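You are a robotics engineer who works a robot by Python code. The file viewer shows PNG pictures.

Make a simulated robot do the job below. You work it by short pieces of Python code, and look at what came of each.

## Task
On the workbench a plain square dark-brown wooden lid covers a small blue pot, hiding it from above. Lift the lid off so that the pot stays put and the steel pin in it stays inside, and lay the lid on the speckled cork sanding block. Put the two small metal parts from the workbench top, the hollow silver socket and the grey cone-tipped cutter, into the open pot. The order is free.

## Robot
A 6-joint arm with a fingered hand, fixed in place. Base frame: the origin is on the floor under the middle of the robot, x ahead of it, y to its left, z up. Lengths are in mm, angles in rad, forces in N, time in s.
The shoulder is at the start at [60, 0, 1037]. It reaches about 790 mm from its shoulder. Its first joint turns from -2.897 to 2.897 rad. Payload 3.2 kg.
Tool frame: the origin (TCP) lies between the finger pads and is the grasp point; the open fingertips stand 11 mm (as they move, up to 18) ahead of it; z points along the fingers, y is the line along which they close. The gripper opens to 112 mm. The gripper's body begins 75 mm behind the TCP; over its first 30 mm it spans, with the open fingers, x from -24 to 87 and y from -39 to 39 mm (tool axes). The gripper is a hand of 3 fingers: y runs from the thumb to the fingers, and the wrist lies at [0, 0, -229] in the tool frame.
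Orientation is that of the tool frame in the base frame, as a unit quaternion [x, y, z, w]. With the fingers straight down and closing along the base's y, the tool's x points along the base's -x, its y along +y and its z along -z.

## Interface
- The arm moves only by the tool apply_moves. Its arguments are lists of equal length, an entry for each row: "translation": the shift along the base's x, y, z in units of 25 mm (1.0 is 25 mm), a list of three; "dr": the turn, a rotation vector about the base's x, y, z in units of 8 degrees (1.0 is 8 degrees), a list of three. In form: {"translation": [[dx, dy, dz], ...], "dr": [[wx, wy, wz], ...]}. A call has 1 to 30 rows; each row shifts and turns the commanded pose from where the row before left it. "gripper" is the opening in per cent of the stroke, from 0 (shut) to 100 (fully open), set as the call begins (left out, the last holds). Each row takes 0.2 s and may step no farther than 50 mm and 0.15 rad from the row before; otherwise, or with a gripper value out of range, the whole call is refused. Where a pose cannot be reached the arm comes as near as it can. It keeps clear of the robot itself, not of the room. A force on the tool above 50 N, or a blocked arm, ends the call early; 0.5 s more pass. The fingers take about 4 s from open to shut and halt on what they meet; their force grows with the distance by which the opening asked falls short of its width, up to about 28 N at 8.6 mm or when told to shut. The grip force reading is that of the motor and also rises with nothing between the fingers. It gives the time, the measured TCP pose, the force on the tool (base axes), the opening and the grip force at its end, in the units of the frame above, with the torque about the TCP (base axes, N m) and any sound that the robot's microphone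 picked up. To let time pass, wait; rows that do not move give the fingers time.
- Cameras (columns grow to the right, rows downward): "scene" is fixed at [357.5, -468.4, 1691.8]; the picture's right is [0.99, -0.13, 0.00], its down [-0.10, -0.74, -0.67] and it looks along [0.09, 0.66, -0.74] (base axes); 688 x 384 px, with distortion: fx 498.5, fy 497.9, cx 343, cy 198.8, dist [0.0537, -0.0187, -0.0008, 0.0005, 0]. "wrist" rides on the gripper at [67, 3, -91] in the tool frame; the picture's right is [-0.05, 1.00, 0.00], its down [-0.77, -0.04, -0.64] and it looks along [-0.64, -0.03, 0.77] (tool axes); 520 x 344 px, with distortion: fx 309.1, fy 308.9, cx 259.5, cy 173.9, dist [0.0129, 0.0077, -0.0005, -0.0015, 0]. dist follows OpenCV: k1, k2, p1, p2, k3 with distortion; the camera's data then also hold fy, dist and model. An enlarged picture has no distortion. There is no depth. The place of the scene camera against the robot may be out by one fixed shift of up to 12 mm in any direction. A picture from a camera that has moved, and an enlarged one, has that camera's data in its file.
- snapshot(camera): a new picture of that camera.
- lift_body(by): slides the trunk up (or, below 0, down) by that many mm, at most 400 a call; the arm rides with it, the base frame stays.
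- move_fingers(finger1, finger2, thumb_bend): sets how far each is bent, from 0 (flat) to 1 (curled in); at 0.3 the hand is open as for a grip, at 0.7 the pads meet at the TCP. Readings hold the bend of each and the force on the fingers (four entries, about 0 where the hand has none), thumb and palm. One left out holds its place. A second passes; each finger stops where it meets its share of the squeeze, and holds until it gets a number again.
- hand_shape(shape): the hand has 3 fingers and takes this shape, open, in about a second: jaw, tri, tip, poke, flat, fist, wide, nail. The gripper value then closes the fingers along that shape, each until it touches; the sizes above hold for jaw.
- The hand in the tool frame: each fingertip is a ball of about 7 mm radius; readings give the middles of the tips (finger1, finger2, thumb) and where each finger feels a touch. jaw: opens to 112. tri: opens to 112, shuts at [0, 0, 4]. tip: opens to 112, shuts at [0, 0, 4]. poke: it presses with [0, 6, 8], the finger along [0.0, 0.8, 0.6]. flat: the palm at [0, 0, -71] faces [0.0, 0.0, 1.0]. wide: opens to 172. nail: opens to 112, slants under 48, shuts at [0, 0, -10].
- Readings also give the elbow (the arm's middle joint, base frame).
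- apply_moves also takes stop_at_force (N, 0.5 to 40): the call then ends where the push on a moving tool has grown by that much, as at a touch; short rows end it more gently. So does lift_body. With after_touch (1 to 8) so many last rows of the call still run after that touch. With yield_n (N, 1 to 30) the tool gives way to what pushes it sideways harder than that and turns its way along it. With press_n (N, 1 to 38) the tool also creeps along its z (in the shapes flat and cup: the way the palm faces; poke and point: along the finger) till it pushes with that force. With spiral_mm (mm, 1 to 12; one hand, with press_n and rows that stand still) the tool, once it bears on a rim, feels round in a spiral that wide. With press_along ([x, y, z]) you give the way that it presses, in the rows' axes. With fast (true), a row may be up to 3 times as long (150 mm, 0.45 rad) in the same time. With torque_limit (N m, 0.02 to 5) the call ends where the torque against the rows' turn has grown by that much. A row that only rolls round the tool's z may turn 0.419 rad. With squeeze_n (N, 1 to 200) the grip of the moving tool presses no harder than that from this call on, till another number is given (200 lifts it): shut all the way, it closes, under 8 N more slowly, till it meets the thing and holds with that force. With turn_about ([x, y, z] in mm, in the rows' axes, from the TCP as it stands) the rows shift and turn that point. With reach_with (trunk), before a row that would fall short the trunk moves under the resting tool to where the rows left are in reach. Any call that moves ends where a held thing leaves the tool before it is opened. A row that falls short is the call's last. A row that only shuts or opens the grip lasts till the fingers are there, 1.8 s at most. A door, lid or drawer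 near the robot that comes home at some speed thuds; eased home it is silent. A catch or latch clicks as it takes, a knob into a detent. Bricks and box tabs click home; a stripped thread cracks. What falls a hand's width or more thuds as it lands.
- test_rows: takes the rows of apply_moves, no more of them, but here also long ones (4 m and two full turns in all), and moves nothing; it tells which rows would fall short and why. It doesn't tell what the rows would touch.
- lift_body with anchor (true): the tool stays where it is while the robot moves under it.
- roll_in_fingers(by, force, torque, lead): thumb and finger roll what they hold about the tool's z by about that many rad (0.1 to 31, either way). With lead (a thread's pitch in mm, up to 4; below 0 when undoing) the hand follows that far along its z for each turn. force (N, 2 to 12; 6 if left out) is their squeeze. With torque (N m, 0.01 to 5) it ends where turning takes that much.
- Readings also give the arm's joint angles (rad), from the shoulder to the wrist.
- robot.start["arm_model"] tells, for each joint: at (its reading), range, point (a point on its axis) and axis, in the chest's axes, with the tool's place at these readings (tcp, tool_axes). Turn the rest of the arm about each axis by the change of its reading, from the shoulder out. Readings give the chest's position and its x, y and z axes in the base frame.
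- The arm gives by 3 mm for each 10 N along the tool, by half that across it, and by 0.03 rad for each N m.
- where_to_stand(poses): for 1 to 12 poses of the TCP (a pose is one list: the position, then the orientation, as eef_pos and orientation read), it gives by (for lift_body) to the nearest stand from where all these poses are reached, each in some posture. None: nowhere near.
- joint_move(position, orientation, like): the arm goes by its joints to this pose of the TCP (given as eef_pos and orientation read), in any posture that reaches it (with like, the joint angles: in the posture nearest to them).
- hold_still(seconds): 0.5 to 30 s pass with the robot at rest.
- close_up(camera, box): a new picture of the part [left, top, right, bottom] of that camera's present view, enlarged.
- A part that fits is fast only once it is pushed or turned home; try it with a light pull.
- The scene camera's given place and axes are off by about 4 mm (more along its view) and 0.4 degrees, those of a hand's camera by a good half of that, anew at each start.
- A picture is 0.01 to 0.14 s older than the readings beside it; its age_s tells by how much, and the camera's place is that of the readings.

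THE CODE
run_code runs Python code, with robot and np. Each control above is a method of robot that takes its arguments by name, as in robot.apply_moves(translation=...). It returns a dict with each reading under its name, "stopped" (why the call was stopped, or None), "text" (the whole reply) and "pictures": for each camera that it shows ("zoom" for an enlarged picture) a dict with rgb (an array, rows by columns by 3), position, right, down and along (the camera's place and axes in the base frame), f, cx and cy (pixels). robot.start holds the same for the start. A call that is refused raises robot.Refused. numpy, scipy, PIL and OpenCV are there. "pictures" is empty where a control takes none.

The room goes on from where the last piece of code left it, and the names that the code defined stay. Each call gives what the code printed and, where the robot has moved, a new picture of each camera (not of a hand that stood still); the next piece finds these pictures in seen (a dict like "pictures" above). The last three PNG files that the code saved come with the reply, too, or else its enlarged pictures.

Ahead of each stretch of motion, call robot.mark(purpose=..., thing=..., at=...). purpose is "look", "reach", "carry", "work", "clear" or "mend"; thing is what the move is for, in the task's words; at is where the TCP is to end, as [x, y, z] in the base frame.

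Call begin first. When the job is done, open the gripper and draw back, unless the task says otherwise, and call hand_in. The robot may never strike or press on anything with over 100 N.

Request:
begin()

```text
The code runs in /workdir/runs/start0.
clock: 0.0
eef_pos: [183.1, 211.5, 1219.2]
orientation: [0.0, 1.0, 0.0, 0.0]
contact_force: [-0.2, 0.6, 0.2]
moment: [-0.03, 0.04, -0.01]
gripper_width: 111.8
grasp_force: 0.1
shape: jaw
bend: [0.3, 0.3, 0.3]
finger forces: [0.0, 0.0, 0.1, 0.0, 0.0, 0.0]
fingertips: [[10.2, 62.1, 5.6], [-10.2, 61.7, 4.6], [-0.6, -62.8, 4.1]]
joint angles: [-1.047, -0.093, 0.0, 1.347, -0.922, 2.416, -1.445]
elbow: [60.3, 7.7, 1332.6]
trunk travel left (down, up): [-520.0, 70.0]
chest position: [0.1, -0.4, 1036.6]
chest axes: [[1.0, -0.0002, 0.0001], [0.0002, 1.0, -0.0001], [-0.0001, 0.0001, 1.0]]
at 0 s; pictures: scene, wrist
```

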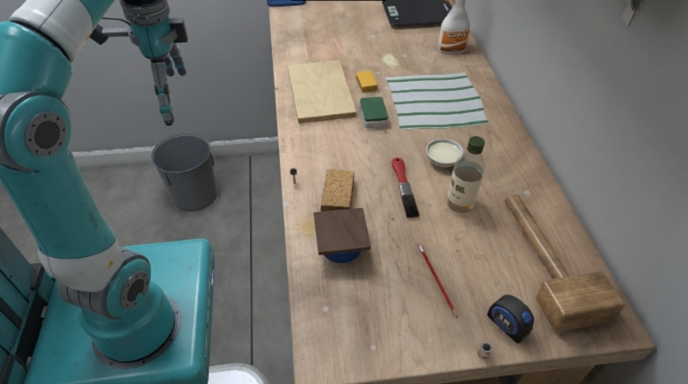

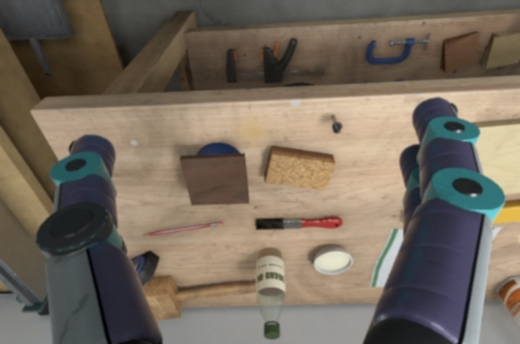

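```python
import json
from PIL import Image
s=robot.start
print(s.keys())
for k,p in s['pictures'].items():
    print(k,{a:b for a,b in p.items() if a!='rgb'})
print(s['arm_model'])
def save(p,name): Image.fromarray(p['rgb'].astype(np.uint8)).save(name)
z1=robot.close_up(camera='scene',box=[275,155,395,275])
z2=robot.close_up(camera='scene',box=[455,325,515,375])
z3=robot.close_up(camera='scene',box=[270,155,320,195])
for i,z in enumerate([z1,z2,z3]):
    p=z['pictures']['zoom']; print({a:b for a,b in p.items() if a!='rgb'},p['rgb'].shape); save(p,f'z{i}.png')
```

```text
dict_keys(['stopped', 'text', 'clock', 'eef_pos', 'orientation', 'contact_force', 'moment', 'gripper_width', 'grasp_force', 'shape', 'bend', 'finger forces', 'fingertips', 'joint angles', 'elbow', 'trunk travel left (down, up)', 'chest position', 'chest axes', 'pictures', 'arm_model'])
scene {'position': array([ 357.5, -468.4, 1691.8]), 'right': array([ 0.991 , -0.1338,  0.    ]), 'down': array([-0.0996, -0.7377, -0.6677]), 'along': array([ 0.0893,  0.6617, -0.7444]), 'f': 498.5, 'cx': 343.0, 'cy': 198.8, 'fy': 497.9, 'dist': array([ 0.0537, -0.0187, -0.0008,  0.0005,  0.    ]), 'model': 'radial', 'age_s': 0.118}
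wrist {'position': array([ 116.2,  214.5, 1310.4]), 'right': array([ 4.730e-02,  9.989e-01, -1.000e-04]), 'down': array([ 0.7704, -0.0364,  0.6365]), 'along': array([ 0.6358, -0.0302, -0.7712]), 'f': 309.1, 'cx': 259.5, 'cy': 173.9, 'fy': 308.9, 'dist': array([ 0.0129,  0.0077, -0.0005, -0.0015,  0.    ]), 'model': 'radial', 'age_s': 0.118}
{'at': [-1.04702, -0.09163, 0.0, 1.3467, -0.92101, 2.41519, -1.44478], 'range': [[-2.86234, 2.86234], [-1.46608, 2.05949], [0.0, 0.0], [0.03491, 2.56563], [-2.86234, 2.86234], [-2.86234, 2.86234], [-3.00197, 3.00197]], 'point': [[60.1, -0.1, -152.2], [60.1, -0.1, 0.1], [56.0, -7.1, 88.4], [63.4, 5.7, 297.7], [97.9, 65.3, 355.9], [182.4, 211.5, 411.0], [182.4, 211.6, 341.0]], 'axis': [[-0.0001, 0.0001, -1.0], [-0.8659, 0.5002, 0.0001], [0.0, 0.0, 0.0], [-0.8659, 0.5002, 0.0001], [0.4755, 0.8231, 0.3106], [-0.1087, 0.8592, -0.5], [0.0, 0.0002, -1.0]], 'slides': [False, False, False, False, False, False, False], 'tcp': [182.4, 211.6, 182.3], 'tool_axes': [[-1.0, 0.0002, 0.0], [0.0002, 1.0, 0.0002], [0.0, 0.0002, -1.0]]}
{'position': array([ 357.5, -468.4, 1691.8]), 'right': array([ 0.991 , -0.1338,  0.    ]), 'down': array([-0.0996, -0.7377, -0.6677]), 'along': array([ 0.0893,  0.6617, -0.7444]), 'f': 1587.3, 'cx': 369.4, 'cy': 139.3, 'age_s': 0.118} (382, 688, 3)
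{'position': array([ 357.5, -468.4, 1691.8]), 'right': array([ 0.991 , -0.1338,  0.    ]), 'down': array([-0.0996, -0.7377, -0.6677]), 'along': array([ 0.0893,  0.6617, -0.7444]), 'f': 3833.0, 'cx': -738.0, 'cy': -963.5, 'age_s': 0.118} (382, 688, 3)
{'position': array([ 357.5, -468.4, 1691.8]), 'right': array([ 0.991 , -0.1338,  0.    ]), 'down': array([-0.0996, -0.7377, -0.6677]), 'along': array([ 0.0893,  0.6617, -0.7444]), 'f': 4761.8, 'cx': 802.2, 'cy': 418.2, 'age_s': 0.118} (382, 688, 3)
at 0 s; pictures: z0.png, z1.png, z2.png
```

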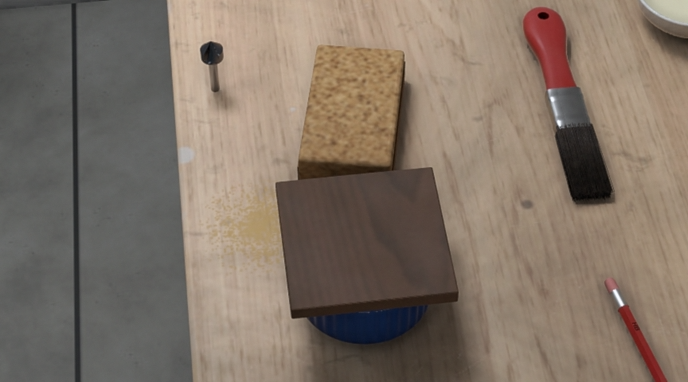

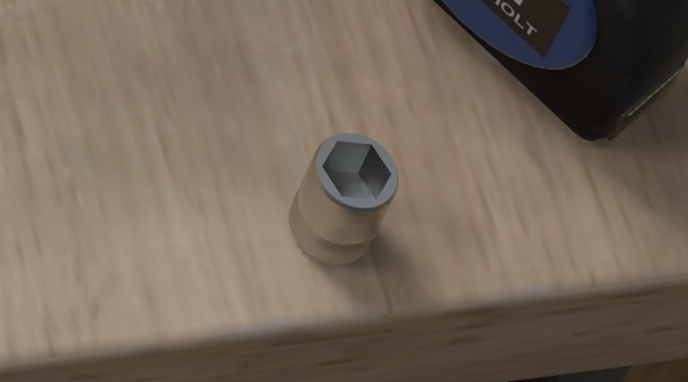

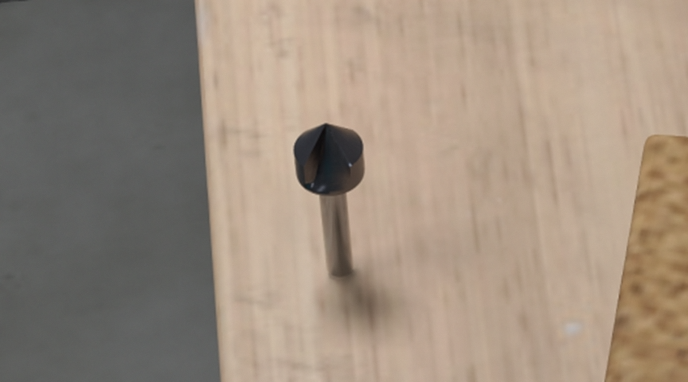

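```python
S0=z1['pictures']['zoom'];S1=z2['pictures']['zoom'];S2=z3['pictures']['zoom']
W0=robot.close_up(camera='wrist',box=[165,125,345,220])['pictures']['zoom']
W1=robot.close_up(camera='wrist',box=[305,100,365,145])['pictures']['zoom']
W2=robot.close_up(camera='wrist',box=[20,80,280,260])['pictures']['zoom']
for i,p in enumerate([W0,W1,W2]):
    print({a:b for a,b in p.items() if a!='rgb'},p['rgb'].shape); save(p,f'z{i}.png')
```

```text
{'position': array([ 116.2,  214.5, 1310.4]), 'right': array([ 4.730e-02,  9.989e-01, -1.000e-04]), 'down': array([ 0.7704, -0.0364,  0.6365]), 'along': array([ 0.6358, -0.0302, -0.7712]), 'f': 894.0, 'cx': 272.6, 'cy': 177.2, 'age_s': 0.118} (347, 520, 3)
{'position': array([ 116.2,  214.5, 1310.4]), 'right': array([ 4.730e-02,  9.989e-01, -1.000e-04]), 'down': array([ 0.7704, -0.0364,  0.6365]), 'along': array([ 0.6358, -0.0302, -0.7712]), 'f': 2380.6, 'cx': -321.4, 'cy': 568.8, 'age_s': 0.118} (347, 520, 3)
{'position': array([ 116.2,  214.5, 1310.4]), 'right': array([ 4.730e-02,  9.989e-01, -1.000e-04]), 'down': array([ 0.7704, -0.0364,  0.6365]), 'along': array([ 0.6358, -0.0302, -0.7712]), 'f': 595.7, 'cx': 467.8, 'cy': 180.7, 'age_s': 0.118} (347, 520, 3)
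at 0 s; pictures: z0.png, z1.png, z2.png
```

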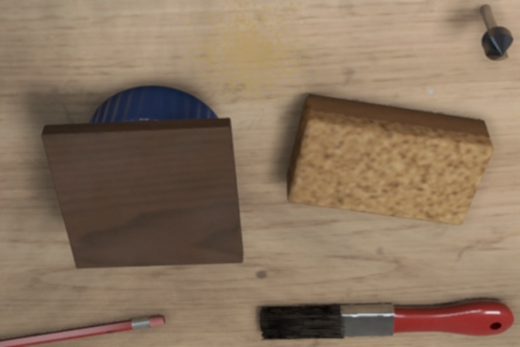

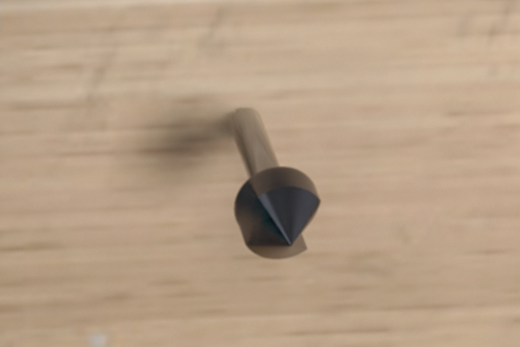

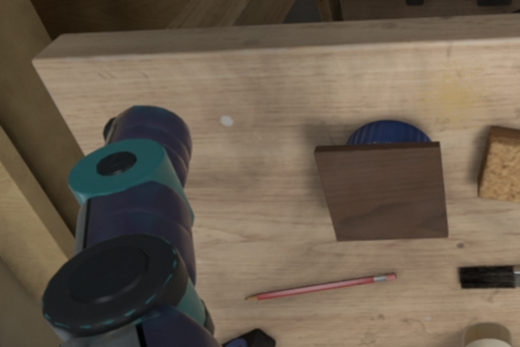

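```python
import cv2
def ray(p,uv):
    u,v=uv
    if 'dist' in p and p.get('dist') is not None:
        K=np.array([[p['f'],0,p['cx']],[0,p.get('fy',p['f']),p['cy']],[0,0,1]])
        x,y=cv2.undistortPoints(np.array([[[u,v]]],float),K,np.array(p['dist'],float)).ravel()
    else: x,y=(u-p['cx'])/p['f'],(v-p['cy'])/p['f']
    d=np.array(p['right'])*x+np.array(p['down'])*y+np.array(p['along'])
    return np.array(p['position'],float),d/np.linalg.norm(d)
def tri(*obs):
    A=np.zeros((3,3));b=np.zeros(3);R=[]
    for p,uv in obs:
        o,d=ray(p,uv);M=np.eye(3)-np.outer(d,d);A+=M;b+=M@o;R.append((o,M))
    x=np.linalg.solve(A,b)
    return x,[round(float(np.linalg.norm(M@(x-o))),1) for o,M in R]
def onz(p,uv,z):
    o,d=ray(p,uv);return o+d*(z-o[2])/d[2]
def proj(p,X):
    v=np.array(X,float)-p['position'];c=np.array([v@p['right'],v@p['down'],v@p['along']])
    if 'dist' in p:
        K=np.array([[p['f'],0,p['cx']],[0,p.get('fy',p['f']),p['cy']],[0,0,1]])
        return cv2.projectPoints(c.reshape(1,3),np.zeros(3),np.zeros(3),K,np.array(p['dist'],float))[0].ravel()
    return np.array([p['cx']+p['f']*c[0]/c[2],p['cy']+p['f']*c[1]/c[2]])
np.set_printoptions(precision=1,suppress=True)
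pairs={'lid--':((291,309),(42,135)),'lid-+':((276,183),(231,127)),'lid++':((432,168),(243,262)),'lid+-':((458,291),(76,267)),
'lid--b':((292,318),(45,125)),
'blk--':((299,163),(307,113)),'blk-+':((318,45),(493,141)),'blk++':((404,51),(464,224)),'blk+-':((393,170),(288,199)),
'knot':((526,204),(262,274)),'hole':((542,16),(495,325)),'eraser':((609,280),(165,320))}
for k,(a,b) in pairs.items(): print(k,*tri((S0,a),(W0,b)))
print('cut tip',*tri((S2,(326,124)),(W1,(290,245))))
print('cut base',*tri((S2,(341,270)),(W1,(245,114))))
print('spot',*tri((S2,(573,328)),(W1,(98,341))))
SC=s['pictures']['scene'];WC=s['pictures']['wrist']
print('spot2',*tri((SC,(325,309)),(W2,(226,121))))
Image.fromarray(S0['rgb']).crop((250,20,480,360)).resize((920,1360),Image.LANCZOS).save('a.png')
Image.fromarray(W0['rgb']).resize((1560,1041),Image.LANCZOS).save('b.png')
```

```text
lid-- [387.3  79.8 936.2] [2.9, 2.9]
lid-+ [387.7 178.4 935.1] [2.9, 2.9]
lid++ [486.2 177.8 935.1] [2.9, 2.9]
lid+- [485.6  79.5 936. ] [2.3, 2.3]
lid--b [387.5  79.6 927.3] [2.8, 2.8]
blk-- [404.4 219.1 903.7] [1.6, 1.6]
blk-+ [428.4 324.4 905.6] [0.8, 0.8]
blk++ [488.6 312.  906.5] [2.8, 2.8]
blk+- [465.6 205.6 904.1] [2.7, 2.7]
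knot [552.2 184.8 880.7] [3.1, 3.1]
hole [594.6 344.3 896.3] [2.8, 2.8]
eraser [591.3 113.7 884.3] [3.4, 3.4]
cut tip [355.1 315.6 929.4] [2.4, 2.4]
cut base [355.  316.4 880.1] [2.2, 2.2]
spot [407.5 289.7 881.5] [2.7, 2.7]
spot2 [389.4  -8.5 881.6] [3.8, 3.8]
at 0 s; pictures: a.png, b.png
```

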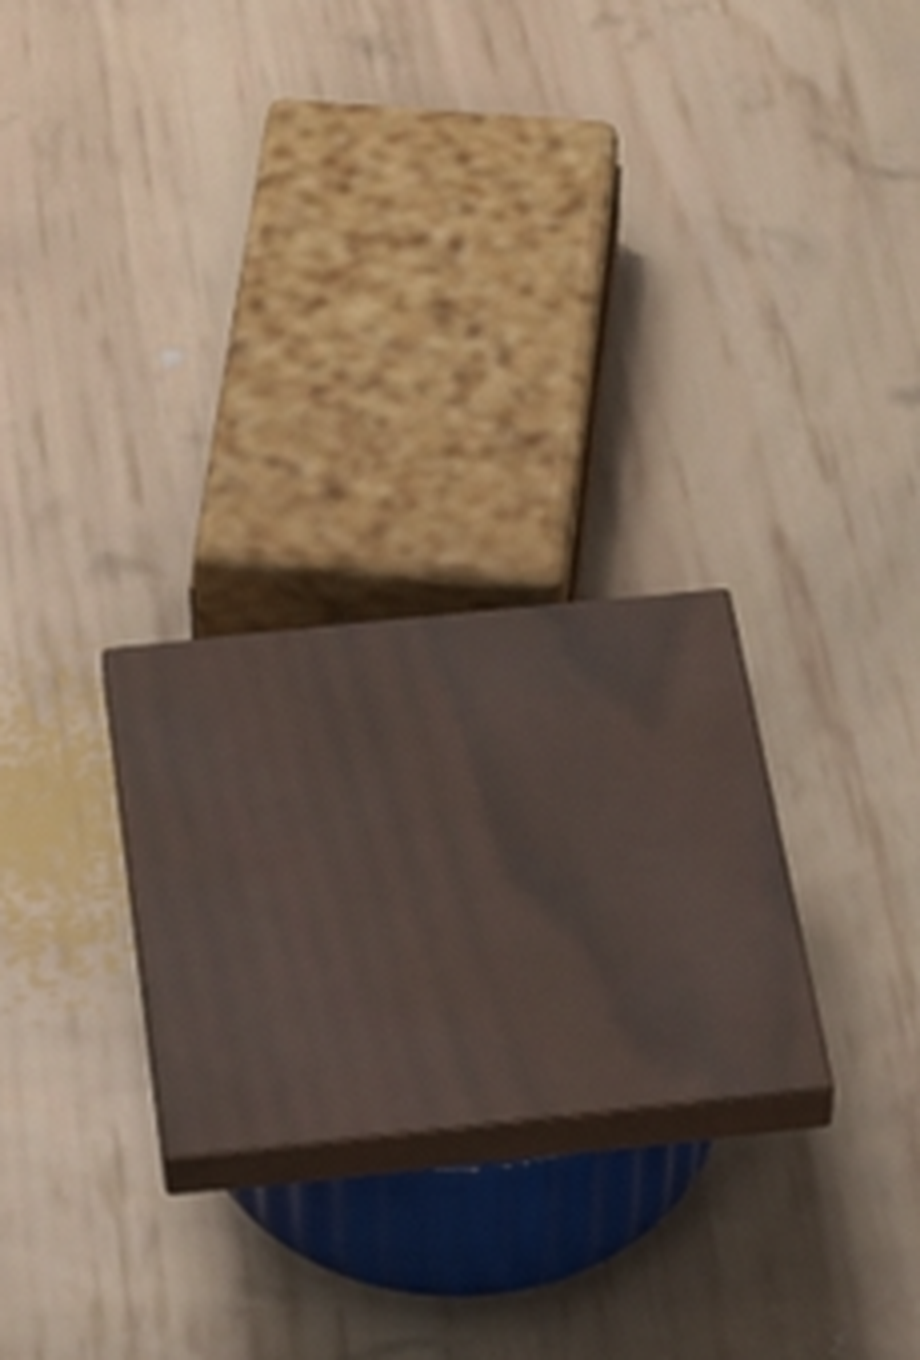

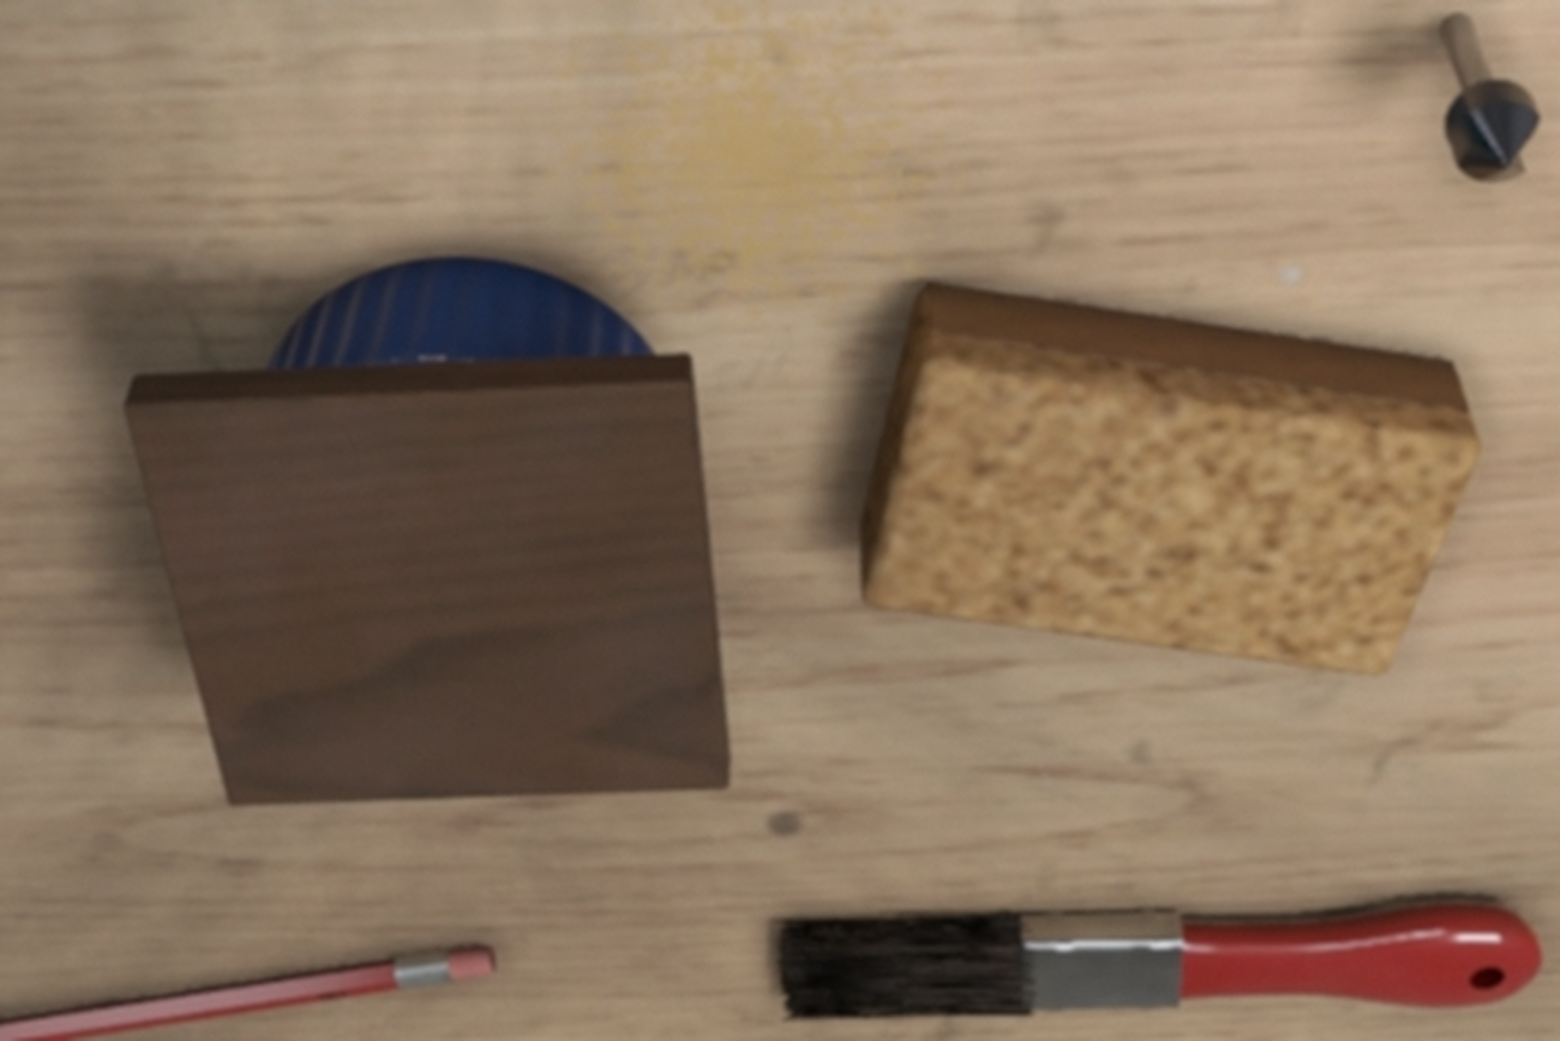

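```python
from scipy.spatial.transform import Rotation as Rot
H=robot.close_up(camera='scene',box=[110,10,220,135])['pictures']['zoom']
def tips(r):
    R=Rot.from_quat(r['orientation']);return np.array(r['eef_pos'])+R.apply(np.array(r['fingertips']))
def overlay(p,pts,name,k=2,rad=None,crop=None):
    im=cv2.resize(p['rgb'].astype(np.uint8),None,fx=k,fy=k,interpolation=cv2.INTER_CUBIC)
    for X in pts:
        uv=(proj(p,X)+.5)*k-.5
        c=tuple(int(round(a)) for a in uv)
        cv2.circle(im,c,2,(255,0,0),-1)
        if rad:
            d=(np.array(X)-p['position'])@p['along'];cv2.circle(im,c,int(round(rad*p['f']/d*k)),(255,255,0),1)
    if crop: im=im[crop[1]*k:crop[3]*k,crop[0]*k:crop[2]*k]
    Image.fromarray(im).save(name)
overlay(H,tips(s),'a.png',3,7,crop=(200,0,560,382)); overlay(WC,tips(s),'b.png',3,7)
print(onz(S1,(332,228),880),onz(S1,(356,171),906))
def quat(yaw): return (Rot.from_euler('z',yaw,degrees=True)*Rot.from_quat([0,1,0,0])).as_quat()
for yaw in (-90,90):
    print(yaw,robot.test_rows(translation=[list((np.array([437,129,1000])-s['eef_pos'])/25),[0,0,-65/25],[0,135/25,-1],[8,-15.6,-.5],[-11.5,17.6,0]],dr=[[0,0,yaw/8]]+[[0,0,0]]*4)['text'])
```

```text
[ 643.2 -131.5  880. ] [ 643.3 -130.4  906. ]
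-90 would fall short: row 4 (row 4: the arm is stretched; short by 60.0 mm and 0.0 rad; another posture of the arm reaches the last pose; with reach_with the robot looks for a place from which the rows are in reach)
fingertips at the last pose, as now bent (base frame): [[411.0, 324.0, 892.0], [411.0, 304.0, 892.0], [286.0, 314.0, 893.0]]
90 would fall short: row 1, 2, 4, 5 (row 1: joint 6 at its end (1 is at the shoulder); short by 34.0 mm and 0.157 rad; another posture of the arm reaches the last pose; with reach_with the robot looks for a place from which the rows are in reach)
fingertips at the last pose, as now bent (base frame): [[287.0, 304.0, 892.0], [287.0, 324.0, 892.0], [412.0, 314.0, 893.0]]
at 0 s; pictures: scene, wrist, a.png, b.png
```

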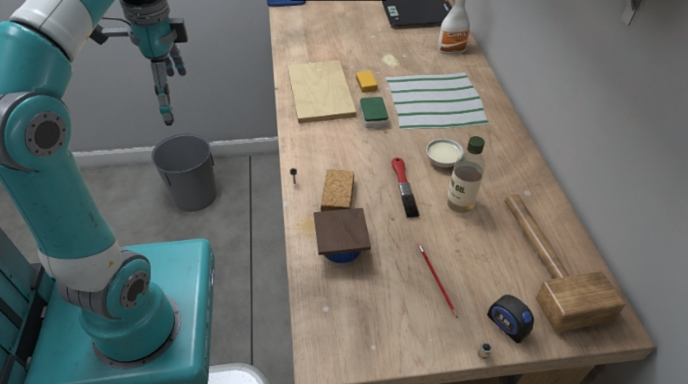

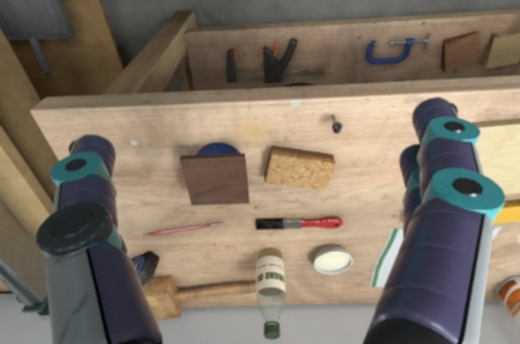

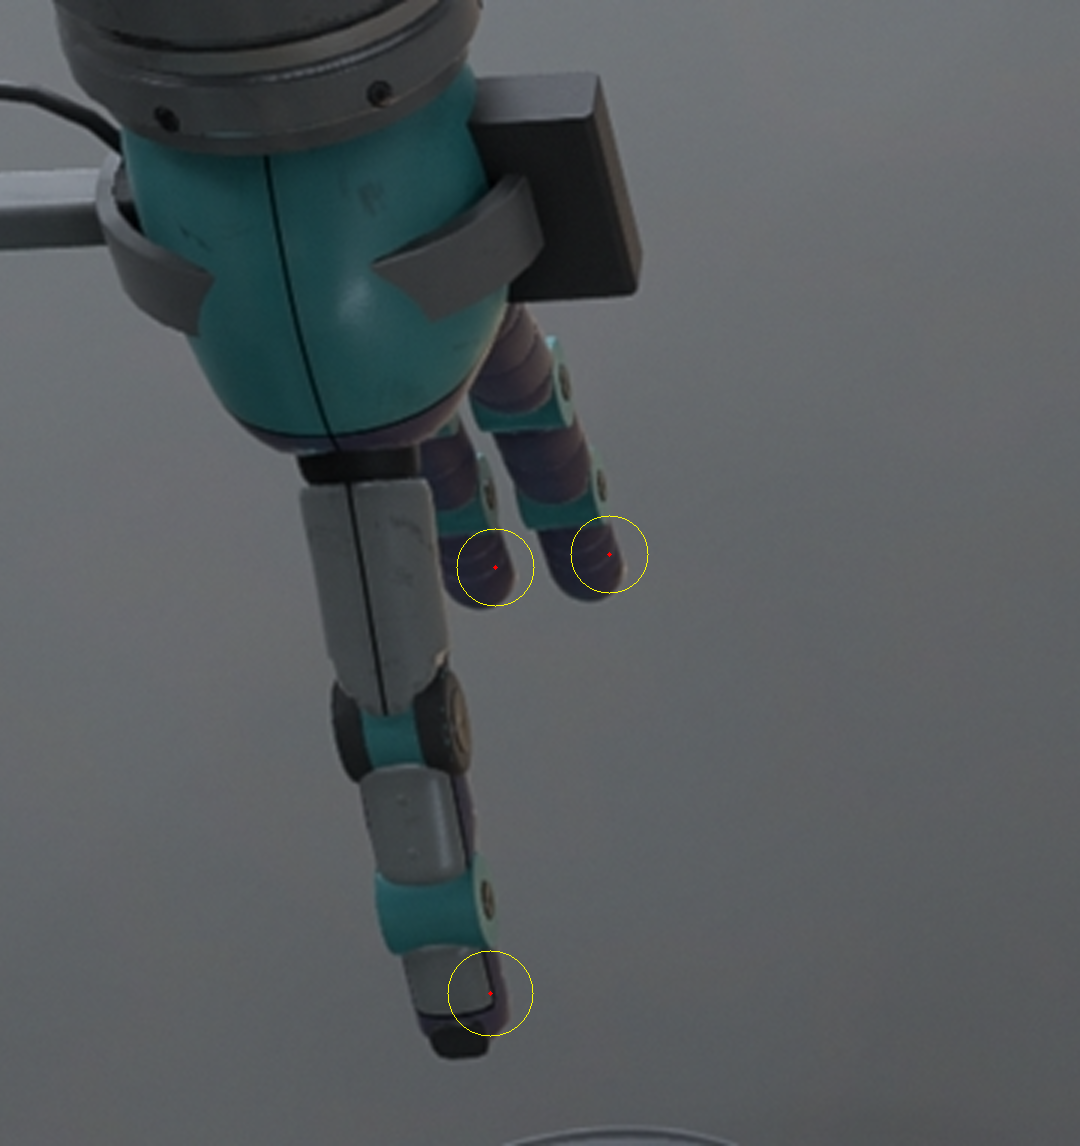

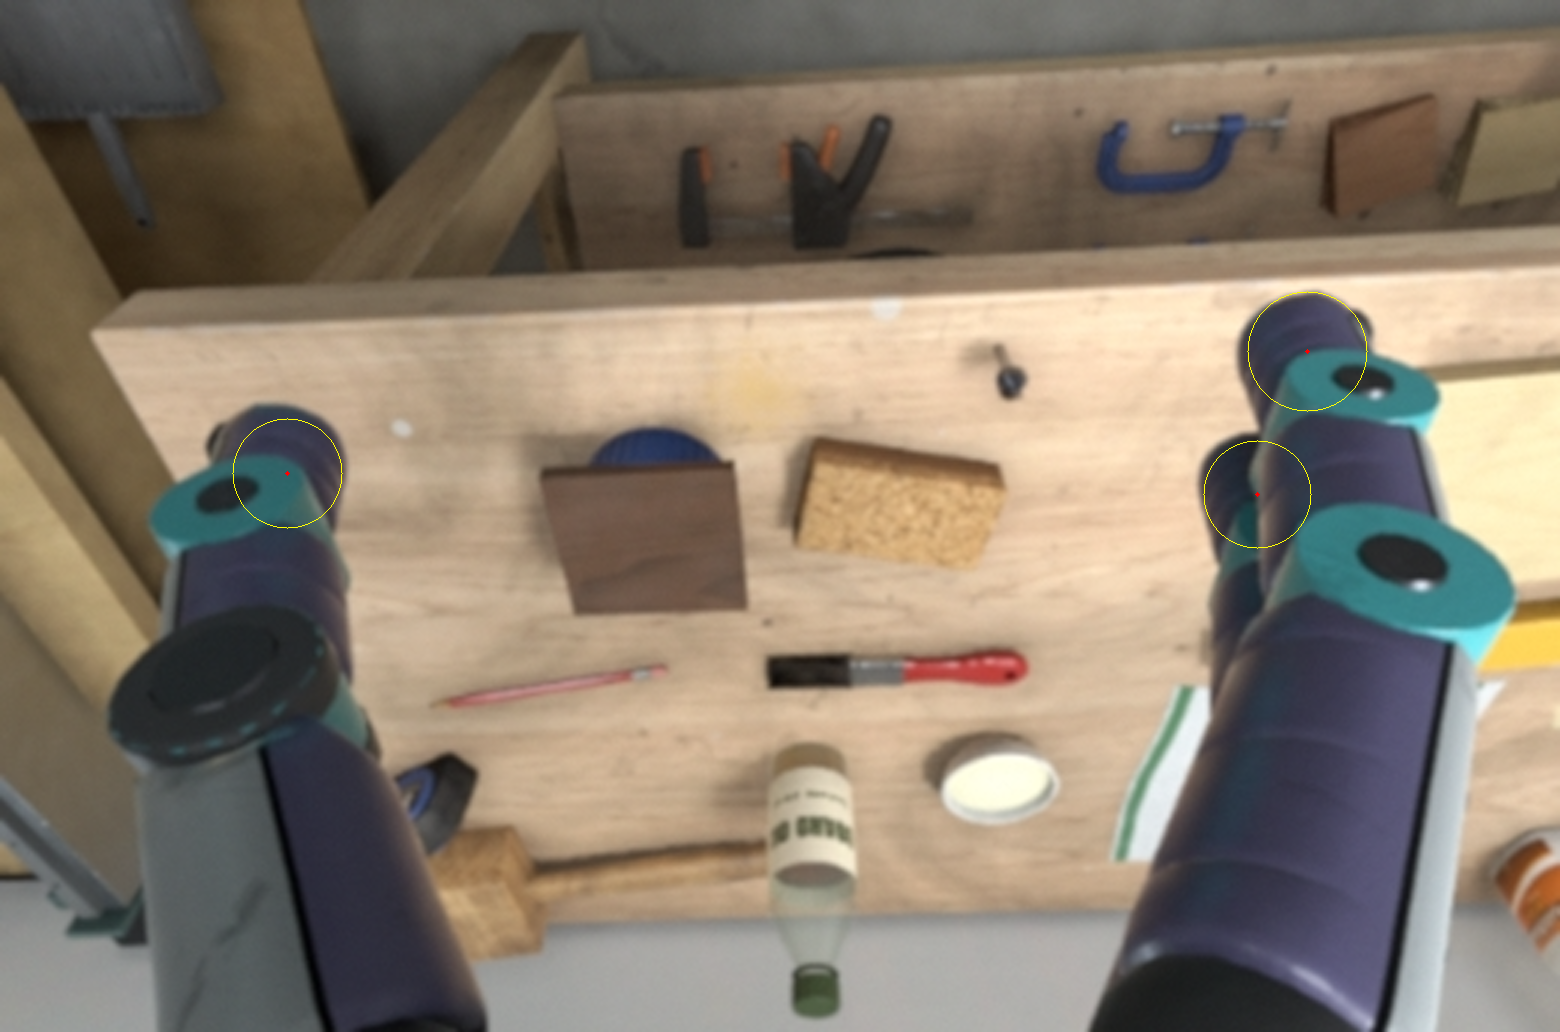

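```python
last=s
def show(r):
    print({k:r.get(k) for k in ['stopped','clock','eef_pos','orientation','contact_force','moment','gripper_width','grasp_force','finger forces','fingertips','joint angles']})
def rows(pts,q=None,step=35,astep=0.12,n=None,start=None,ease=True):
    st=start or last
    p0=np.array(st['eef_pos'],float);R0=Rot.from_quat(st['orientation'])
    P=np.array([p0]+[np.array(p,float) for p in pts])
    for _ in range(3 if len(P)>2 else 0):   # round the corners
        Q=[P[0]]
        for i in range(1,len(P)-1):
            a,b=P[i-1]-P[i],P[i+1]-P[i]
            Q+= [P[i]+a*min(.25,25/np.linalg.norm(a)),P[i]+b*min(.25,25/np.linalg.norm(b))]
        P=np.array(Q+[P[-1]])
    L=np.r_[0,np.cumsum(np.linalg.norm(np.diff(P,axis=0),axis=1))]
    rv=np.zeros(3) if q is None else (Rot.from_quat(q)*R0.inv()).as_rotvec()
    if n is None: n=int(np.ceil(max(L[-1]/step,np.linalg.norm(rv)/astep,1)))+(2 if ease else 0)
    w=np.ones(n)
    if ease and n>=4: w[0]=w[-1]=1/3;w[1]=w[-2]=2/3
    t=np.r_[0,np.cumsum(w)]/w.sum()
    X=np.stack([np.interp(t*L[-1],L,P[:,i]) for i in range(3)],1)
    return dict(translation=(np.diff(X,axis=0)/25).tolist(),dr=(np.outer(np.diff(t),rv)/np.radians(8)).tolist())
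def go(pts,q=None,step=35,astep=0.12,n=None,ease=True,**kw):
    global last
    last=robot.apply_moves(**rows(pts,q,step,astep,n,ease=ease),**kw);show(last);return last
def still(n=1,**kw):
    global last
    last=robot.apply_moves(translation=[[0,0,0]]*n,dr=[[0,0,0]]*n,**kw);show(last);return last
robot.mark(purpose='reach',thing='dark-brown wooden lid',at=[434,129,935])
r=go([[434,129,1030],[434,129,985]],quat(-90.3))
WA=robot.snapshot(camera='wrist')['pictures']['wrist']
overlay(WA,[[387.3,79.8,936],[387.7,178.4,935],[486.2,177.8,935],[485.6,79.5,936]],'a.png',3)
```

```text
{'stopped': None, 'clock': 3.7, 'eef_pos': [433.8, 131.3, 982.8], 'orientation': [0.71, 0.704, -0.002, -0.001], 'contact_force': [0.4, -0.1, 0.5], 'moment': [-0.01, -0.02, -0.01], 'gripper_width': 111.8, 'grasp_force': 0.0, 'finger forces': [0.1, 0.0, 0.0, 0.0, 0.1, 0.1], 'fingertips': [[10.2, 62.1, 5.6], [-10.2, 61.7, 4.6], [-0.6, -62.8, 4.1]], 'joint angles': [-0.333, 0.401, 0.0, 1.623, -0.37, 1.321, -0.028]}
at 4 s; pictures: scene, wrist, a.png
```

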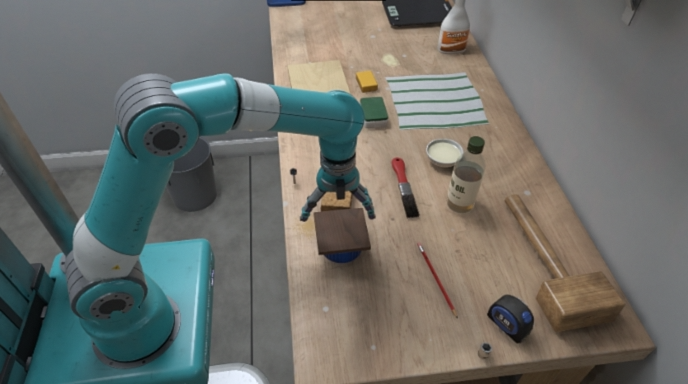

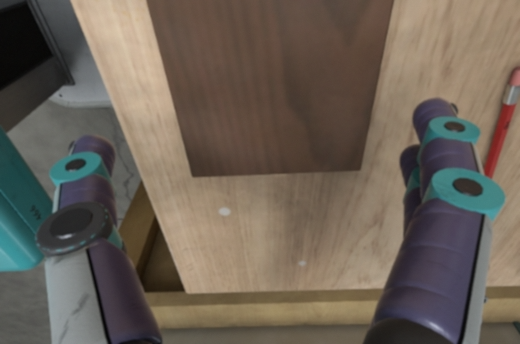

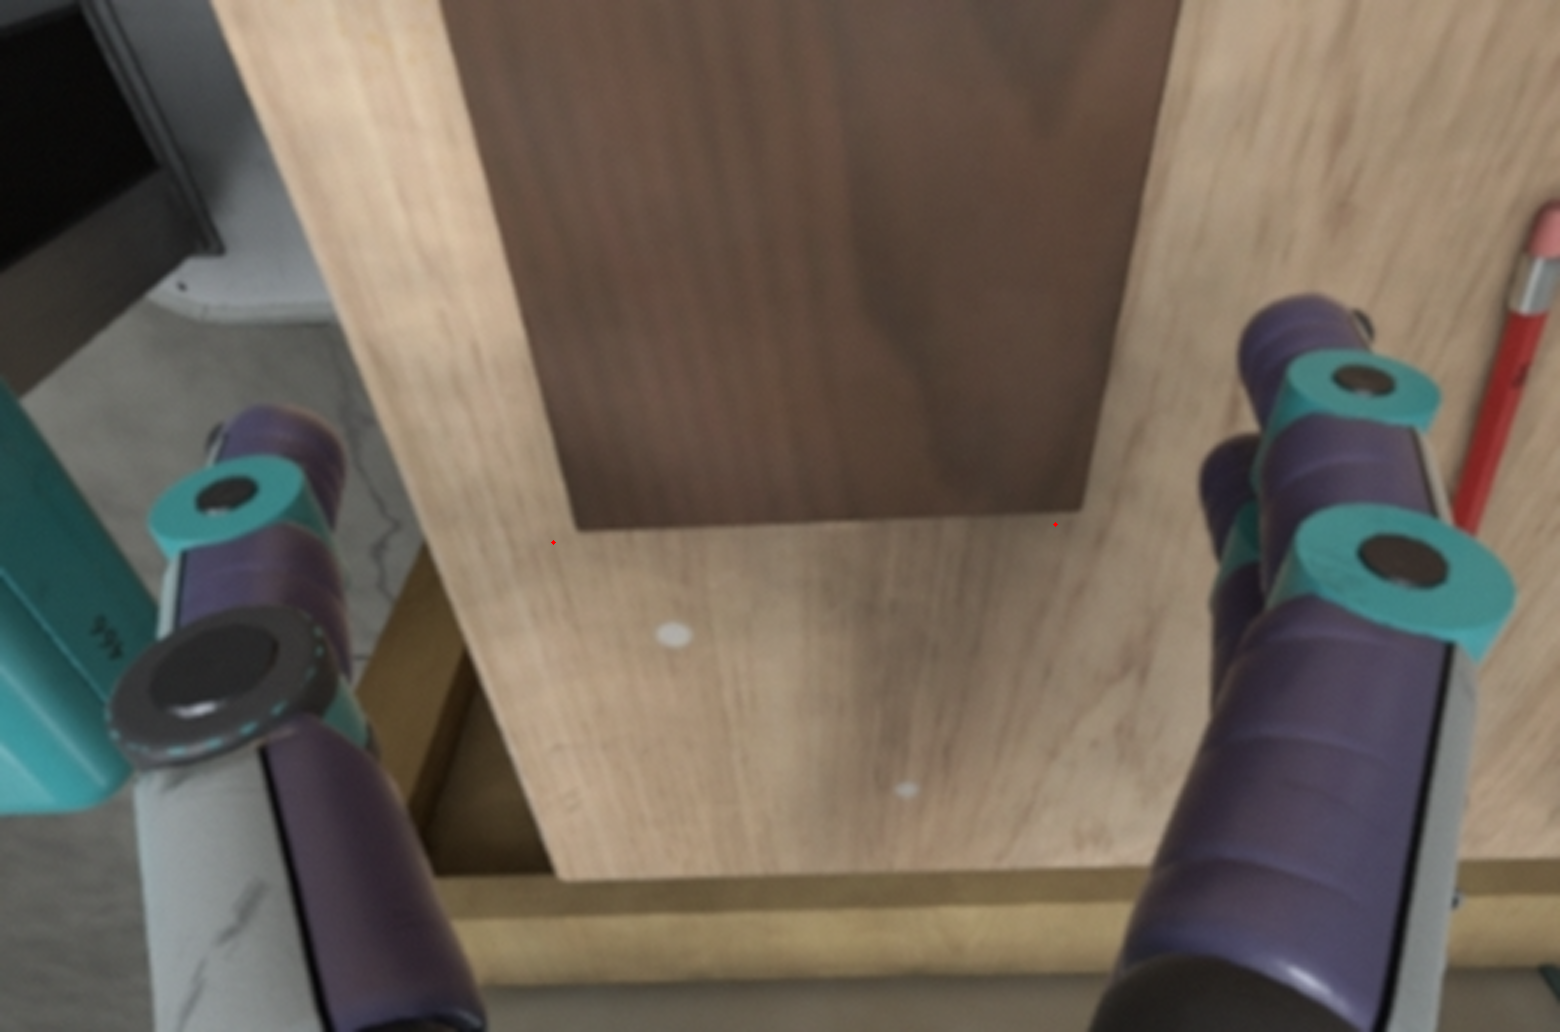

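```python
rA=last
def d3(u,v,k=3,ox=0,oy=0): return ((u+.5)/k-.5+ox,(v+.5)/k-.5+oy)
print(tri((WA,d3(577,530)),(W0,d3(125,407))),tri((WA,d3(1082,510)),(W0,d3(229,803))),tri((WA,d3(674,634)),(W2,(226,121))))
H2=robot.close_up(camera='scene',box=[290,165,390,265])['pictures']['zoom']
overlay(H2,tips(rA),'a.png',3,7,crop=(160,40,530,382))
print(WA['position'],WA['right'],WA['down'],WA['along'])
sn=robot.snapshot(camera='wrist');print(sn['text'])
```

```text
(array([392. ,  80.2, 933.8]), [0.6, 0.6]) (array([491.9,  79.2, 932.2]), [0.4, 0.4]) (array([395. ,  -8.6, 877.9]), [0.7, 0.7])
[ 438.8  196.8 1074.8] [ 1.  -0.1 -0. ] [-0.  -0.8  0.6] [-0.  -0.6 -0.8]
taken
at 4 s; pictures: a.png
```

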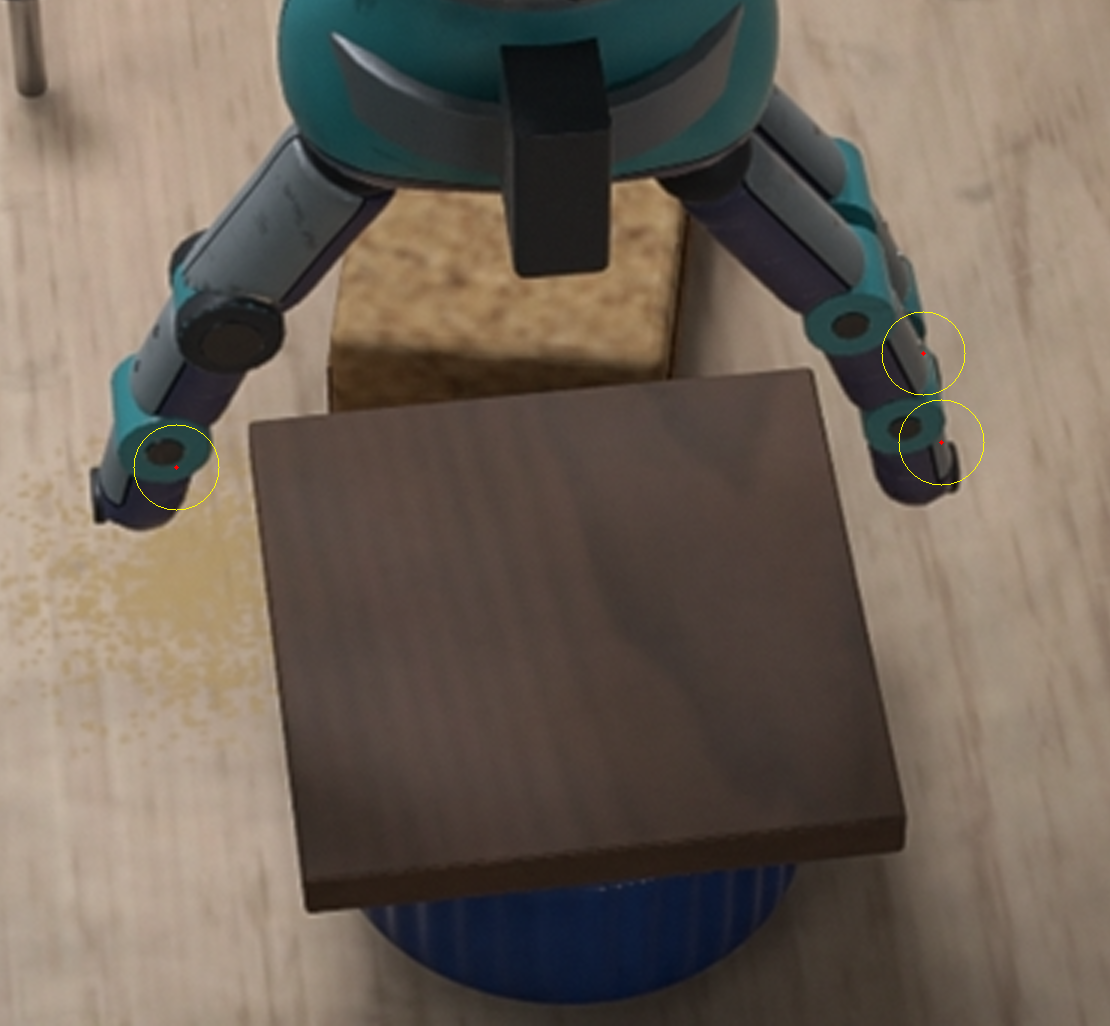

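```python
from scipy.optimize import least_squares
def is_scene(p): return abs(p['position'][2]-1691.8)<.5
def corr(p,c):
    q=dict(p);M=np.stack([p['right'],p['down'],p['along']],1)
    cc=c[:6] if is_scene(p) else c[6:12]
    q['position']=np.array(p['position'])+M@cc[:3]
    M2=M@Rot.from_rotvec(np.radians(cc[3:])).as_matrix()
    q['right'],q['down'],q['along']=M2.T
    return q
s4=lambda u,v:d3(u,v,4,250,20)
OBS={'lid--':[(S0,s4(165,1158)),(W0,d3(125,407)),(WA,d3(577,530))],
'lid+-':[(S0,s4(833,1087)),(W0,d3(229,803)),(WA,d3(1082,510))],
'lid-+':[(S0,s4(104,651)),(W0,d3(694,381))],
'lid++':[(S0,s4(729,590)),(W0,d3(730,786))],
'lid--b':[(S0,s4(168,1194)),(W0,d3(134,377))],
'blk--':[(S0,s4(195,563)),(W0,d3(925,355))],
'blk-+':[(S0,s4(272,98)),(W0,d3(1481,440))],
'blk++':[(S0,s4(617,124)),(W0,d3(1390,673))],
'blk+-':[(S0,s4(572,592)),(W0,d3(866,603))],
'knot':[(S0,(526,204)),(W0,d3(785,823))],
'hole':[(S0,(542,16)),(W0,d3(1487,977))],
'cut tip':[(S2,(326,124)),(W1,(290,245))],
'cut base':[(S2,(341,268)),(W1,(245,116))],
'spot':[(S2,(573,328)),(W0,d3(1291,273))],
'spot2':[(SC,(325,309)),(W2,(226,121)),(WA,d3(674,634))],
'corner':[(WC,d3(92,332)),(WA,d3(560,880))]}
t0,tA=tips(s),tips(rA)
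KN=[(H,d3(477,570,3,200,0),t0[0]),(H,d3(587,562,3,200,0),t0[1]),(H,d3(463,1000,3,200,0),t0[2]),
(H2,d3(143,485,3,160,40),tA[2]),(H2,d3(915,463,3,160,40),tA[1]),
(WC,d3(283,466),t0[2]),(WC,d3(1301,353),t0[0]),(WC,d3(1253,490),t0[1])]
def fit():
    names=list(OBS);X0=np.array([tri(*OBS[k])[0] for k in names])
    def err(p,uv,X,c):
        q=corr(p,c);o,d=ray(q,uv);e=(X-o)-d*(d@(X-o));return e
    def res(v):
        c=v[:12];X=dict(zip(names,v[12:].reshape(-1,3)))
        out=[c/np.array([7,7,8,.4,.4,.4,2,2,2.5,.25,.25,.25])]
        for k in names:
            for p,uv in OBS[k]: out.append(err(p,uv,X[k],c)/(1.5 if k.startswith('blk') or k=='corner' else .7))
        for p,uv,P in KN: out.append(err(p,uv,P,c)/1.0)
        for grp in (['lid--','lid+-','lid-+','lid++'],['knot','spot','spot2','corner','cut base'],['blk--','blk-+','blk++','blk+-']):
            z=np.array([X[k][2] for k in grp]);out.append((z-z.mean())/.5)
        return np.concatenate(out)
    o=least_squares(res,np.r_[np.zeros(12),X0.ravel()])
    print('cost',o.cost,np.round(o.x[:12],2).tolist())
    X=dict(zip(names,o.x[12:].reshape(-1,3)))
    for k in names: print(k,X[k])
    return o.x[:12],X
C,X=fit()
print(np.mean([X[k] for k in ['lid--','lid+-','lid-+','lid++']],0),np.mean([X[k] for k in X if k.startswith('blk')],0))
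```

```text
cost 7.9614543068096415 [5.22, -0.72, -0.81, 0.15, 0.03, -0.44, -0.33, 0.62, -0.18, 0.03, 0.13, -0.0]
lid-- [392.   80.9 934.7]
lid+- [490.8  81.  934.7]
lid-+ [391.5 180.2 934.5]
lid++ [490.7 180.1 934.6]
lid--b [391.9  80.6 926.3]
blk-- [409.  221.3 905.7]
blk-+ [433.5 327.2 905.7]
blk++ [493.  314.6 905.7]
blk+- [469.7 207.9 905.6]
knot [557.5 187.1 879.3]
hole [599.8 348.1 895.4]
cut tip [359.  318.5 927.4]
cut base [358.9 319.1 879. ]
spot [411.7 292.8 879.1]
spot2 [394.7  -7.4 879.2]
corner [ 331.1 -146.1  879. ]
[441.3 130.5 934.6] [451.3 267.7 905.7]
at 4 s; pictures: none, as the robot has not moved
```

```python
robot.mark(purpose='reach',thing='dark-brown wooden lid',at=[441.6,130.5,933])
r=go([[441.6,130.5,960],[441.6,130.5,933]],quat(-90),step=14)
WB=robot.snapshot(camera='wrist')['pictures']['wrist'];rB=r
overlay(corr(WB,C),[X[k] for k in ['lid--','lid+-','spot2']],'a.png',2)
H3=robot.close_up(camera='scene',box=[300,190,385,265])['pictures']['zoom']
overlay(corr(H3,C),tips(r),'b.png',2,7)
```

```text
{'stopped': None, 'clock': 5.2, 'eef_pos': [440.6, 127.6, 934.3], 'orientation': [0.706, 0.708, 0.002, 0.003], 'contact_force': [-0.2, 0.3, 1.2], 'moment': [0.0, -0.01, -0.01], 'gripper_width': 111.8, 'grasp_force': 0.1, 'finger forces': [0.1, 0.0, 0.0, 0.1, 0.0, 0.0], 'fingertips': [[10.2, 62.1, 5.6], [-10.2, 61.7, 4.6], [-0.6, -62.8, 4.1]], 'joint angles': [-0.325, 0.478, 0.0, 1.698, -0.309, 1.124, 0.019]}
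at 5 s; pictures: scene, wrist, a.png, b.png
```

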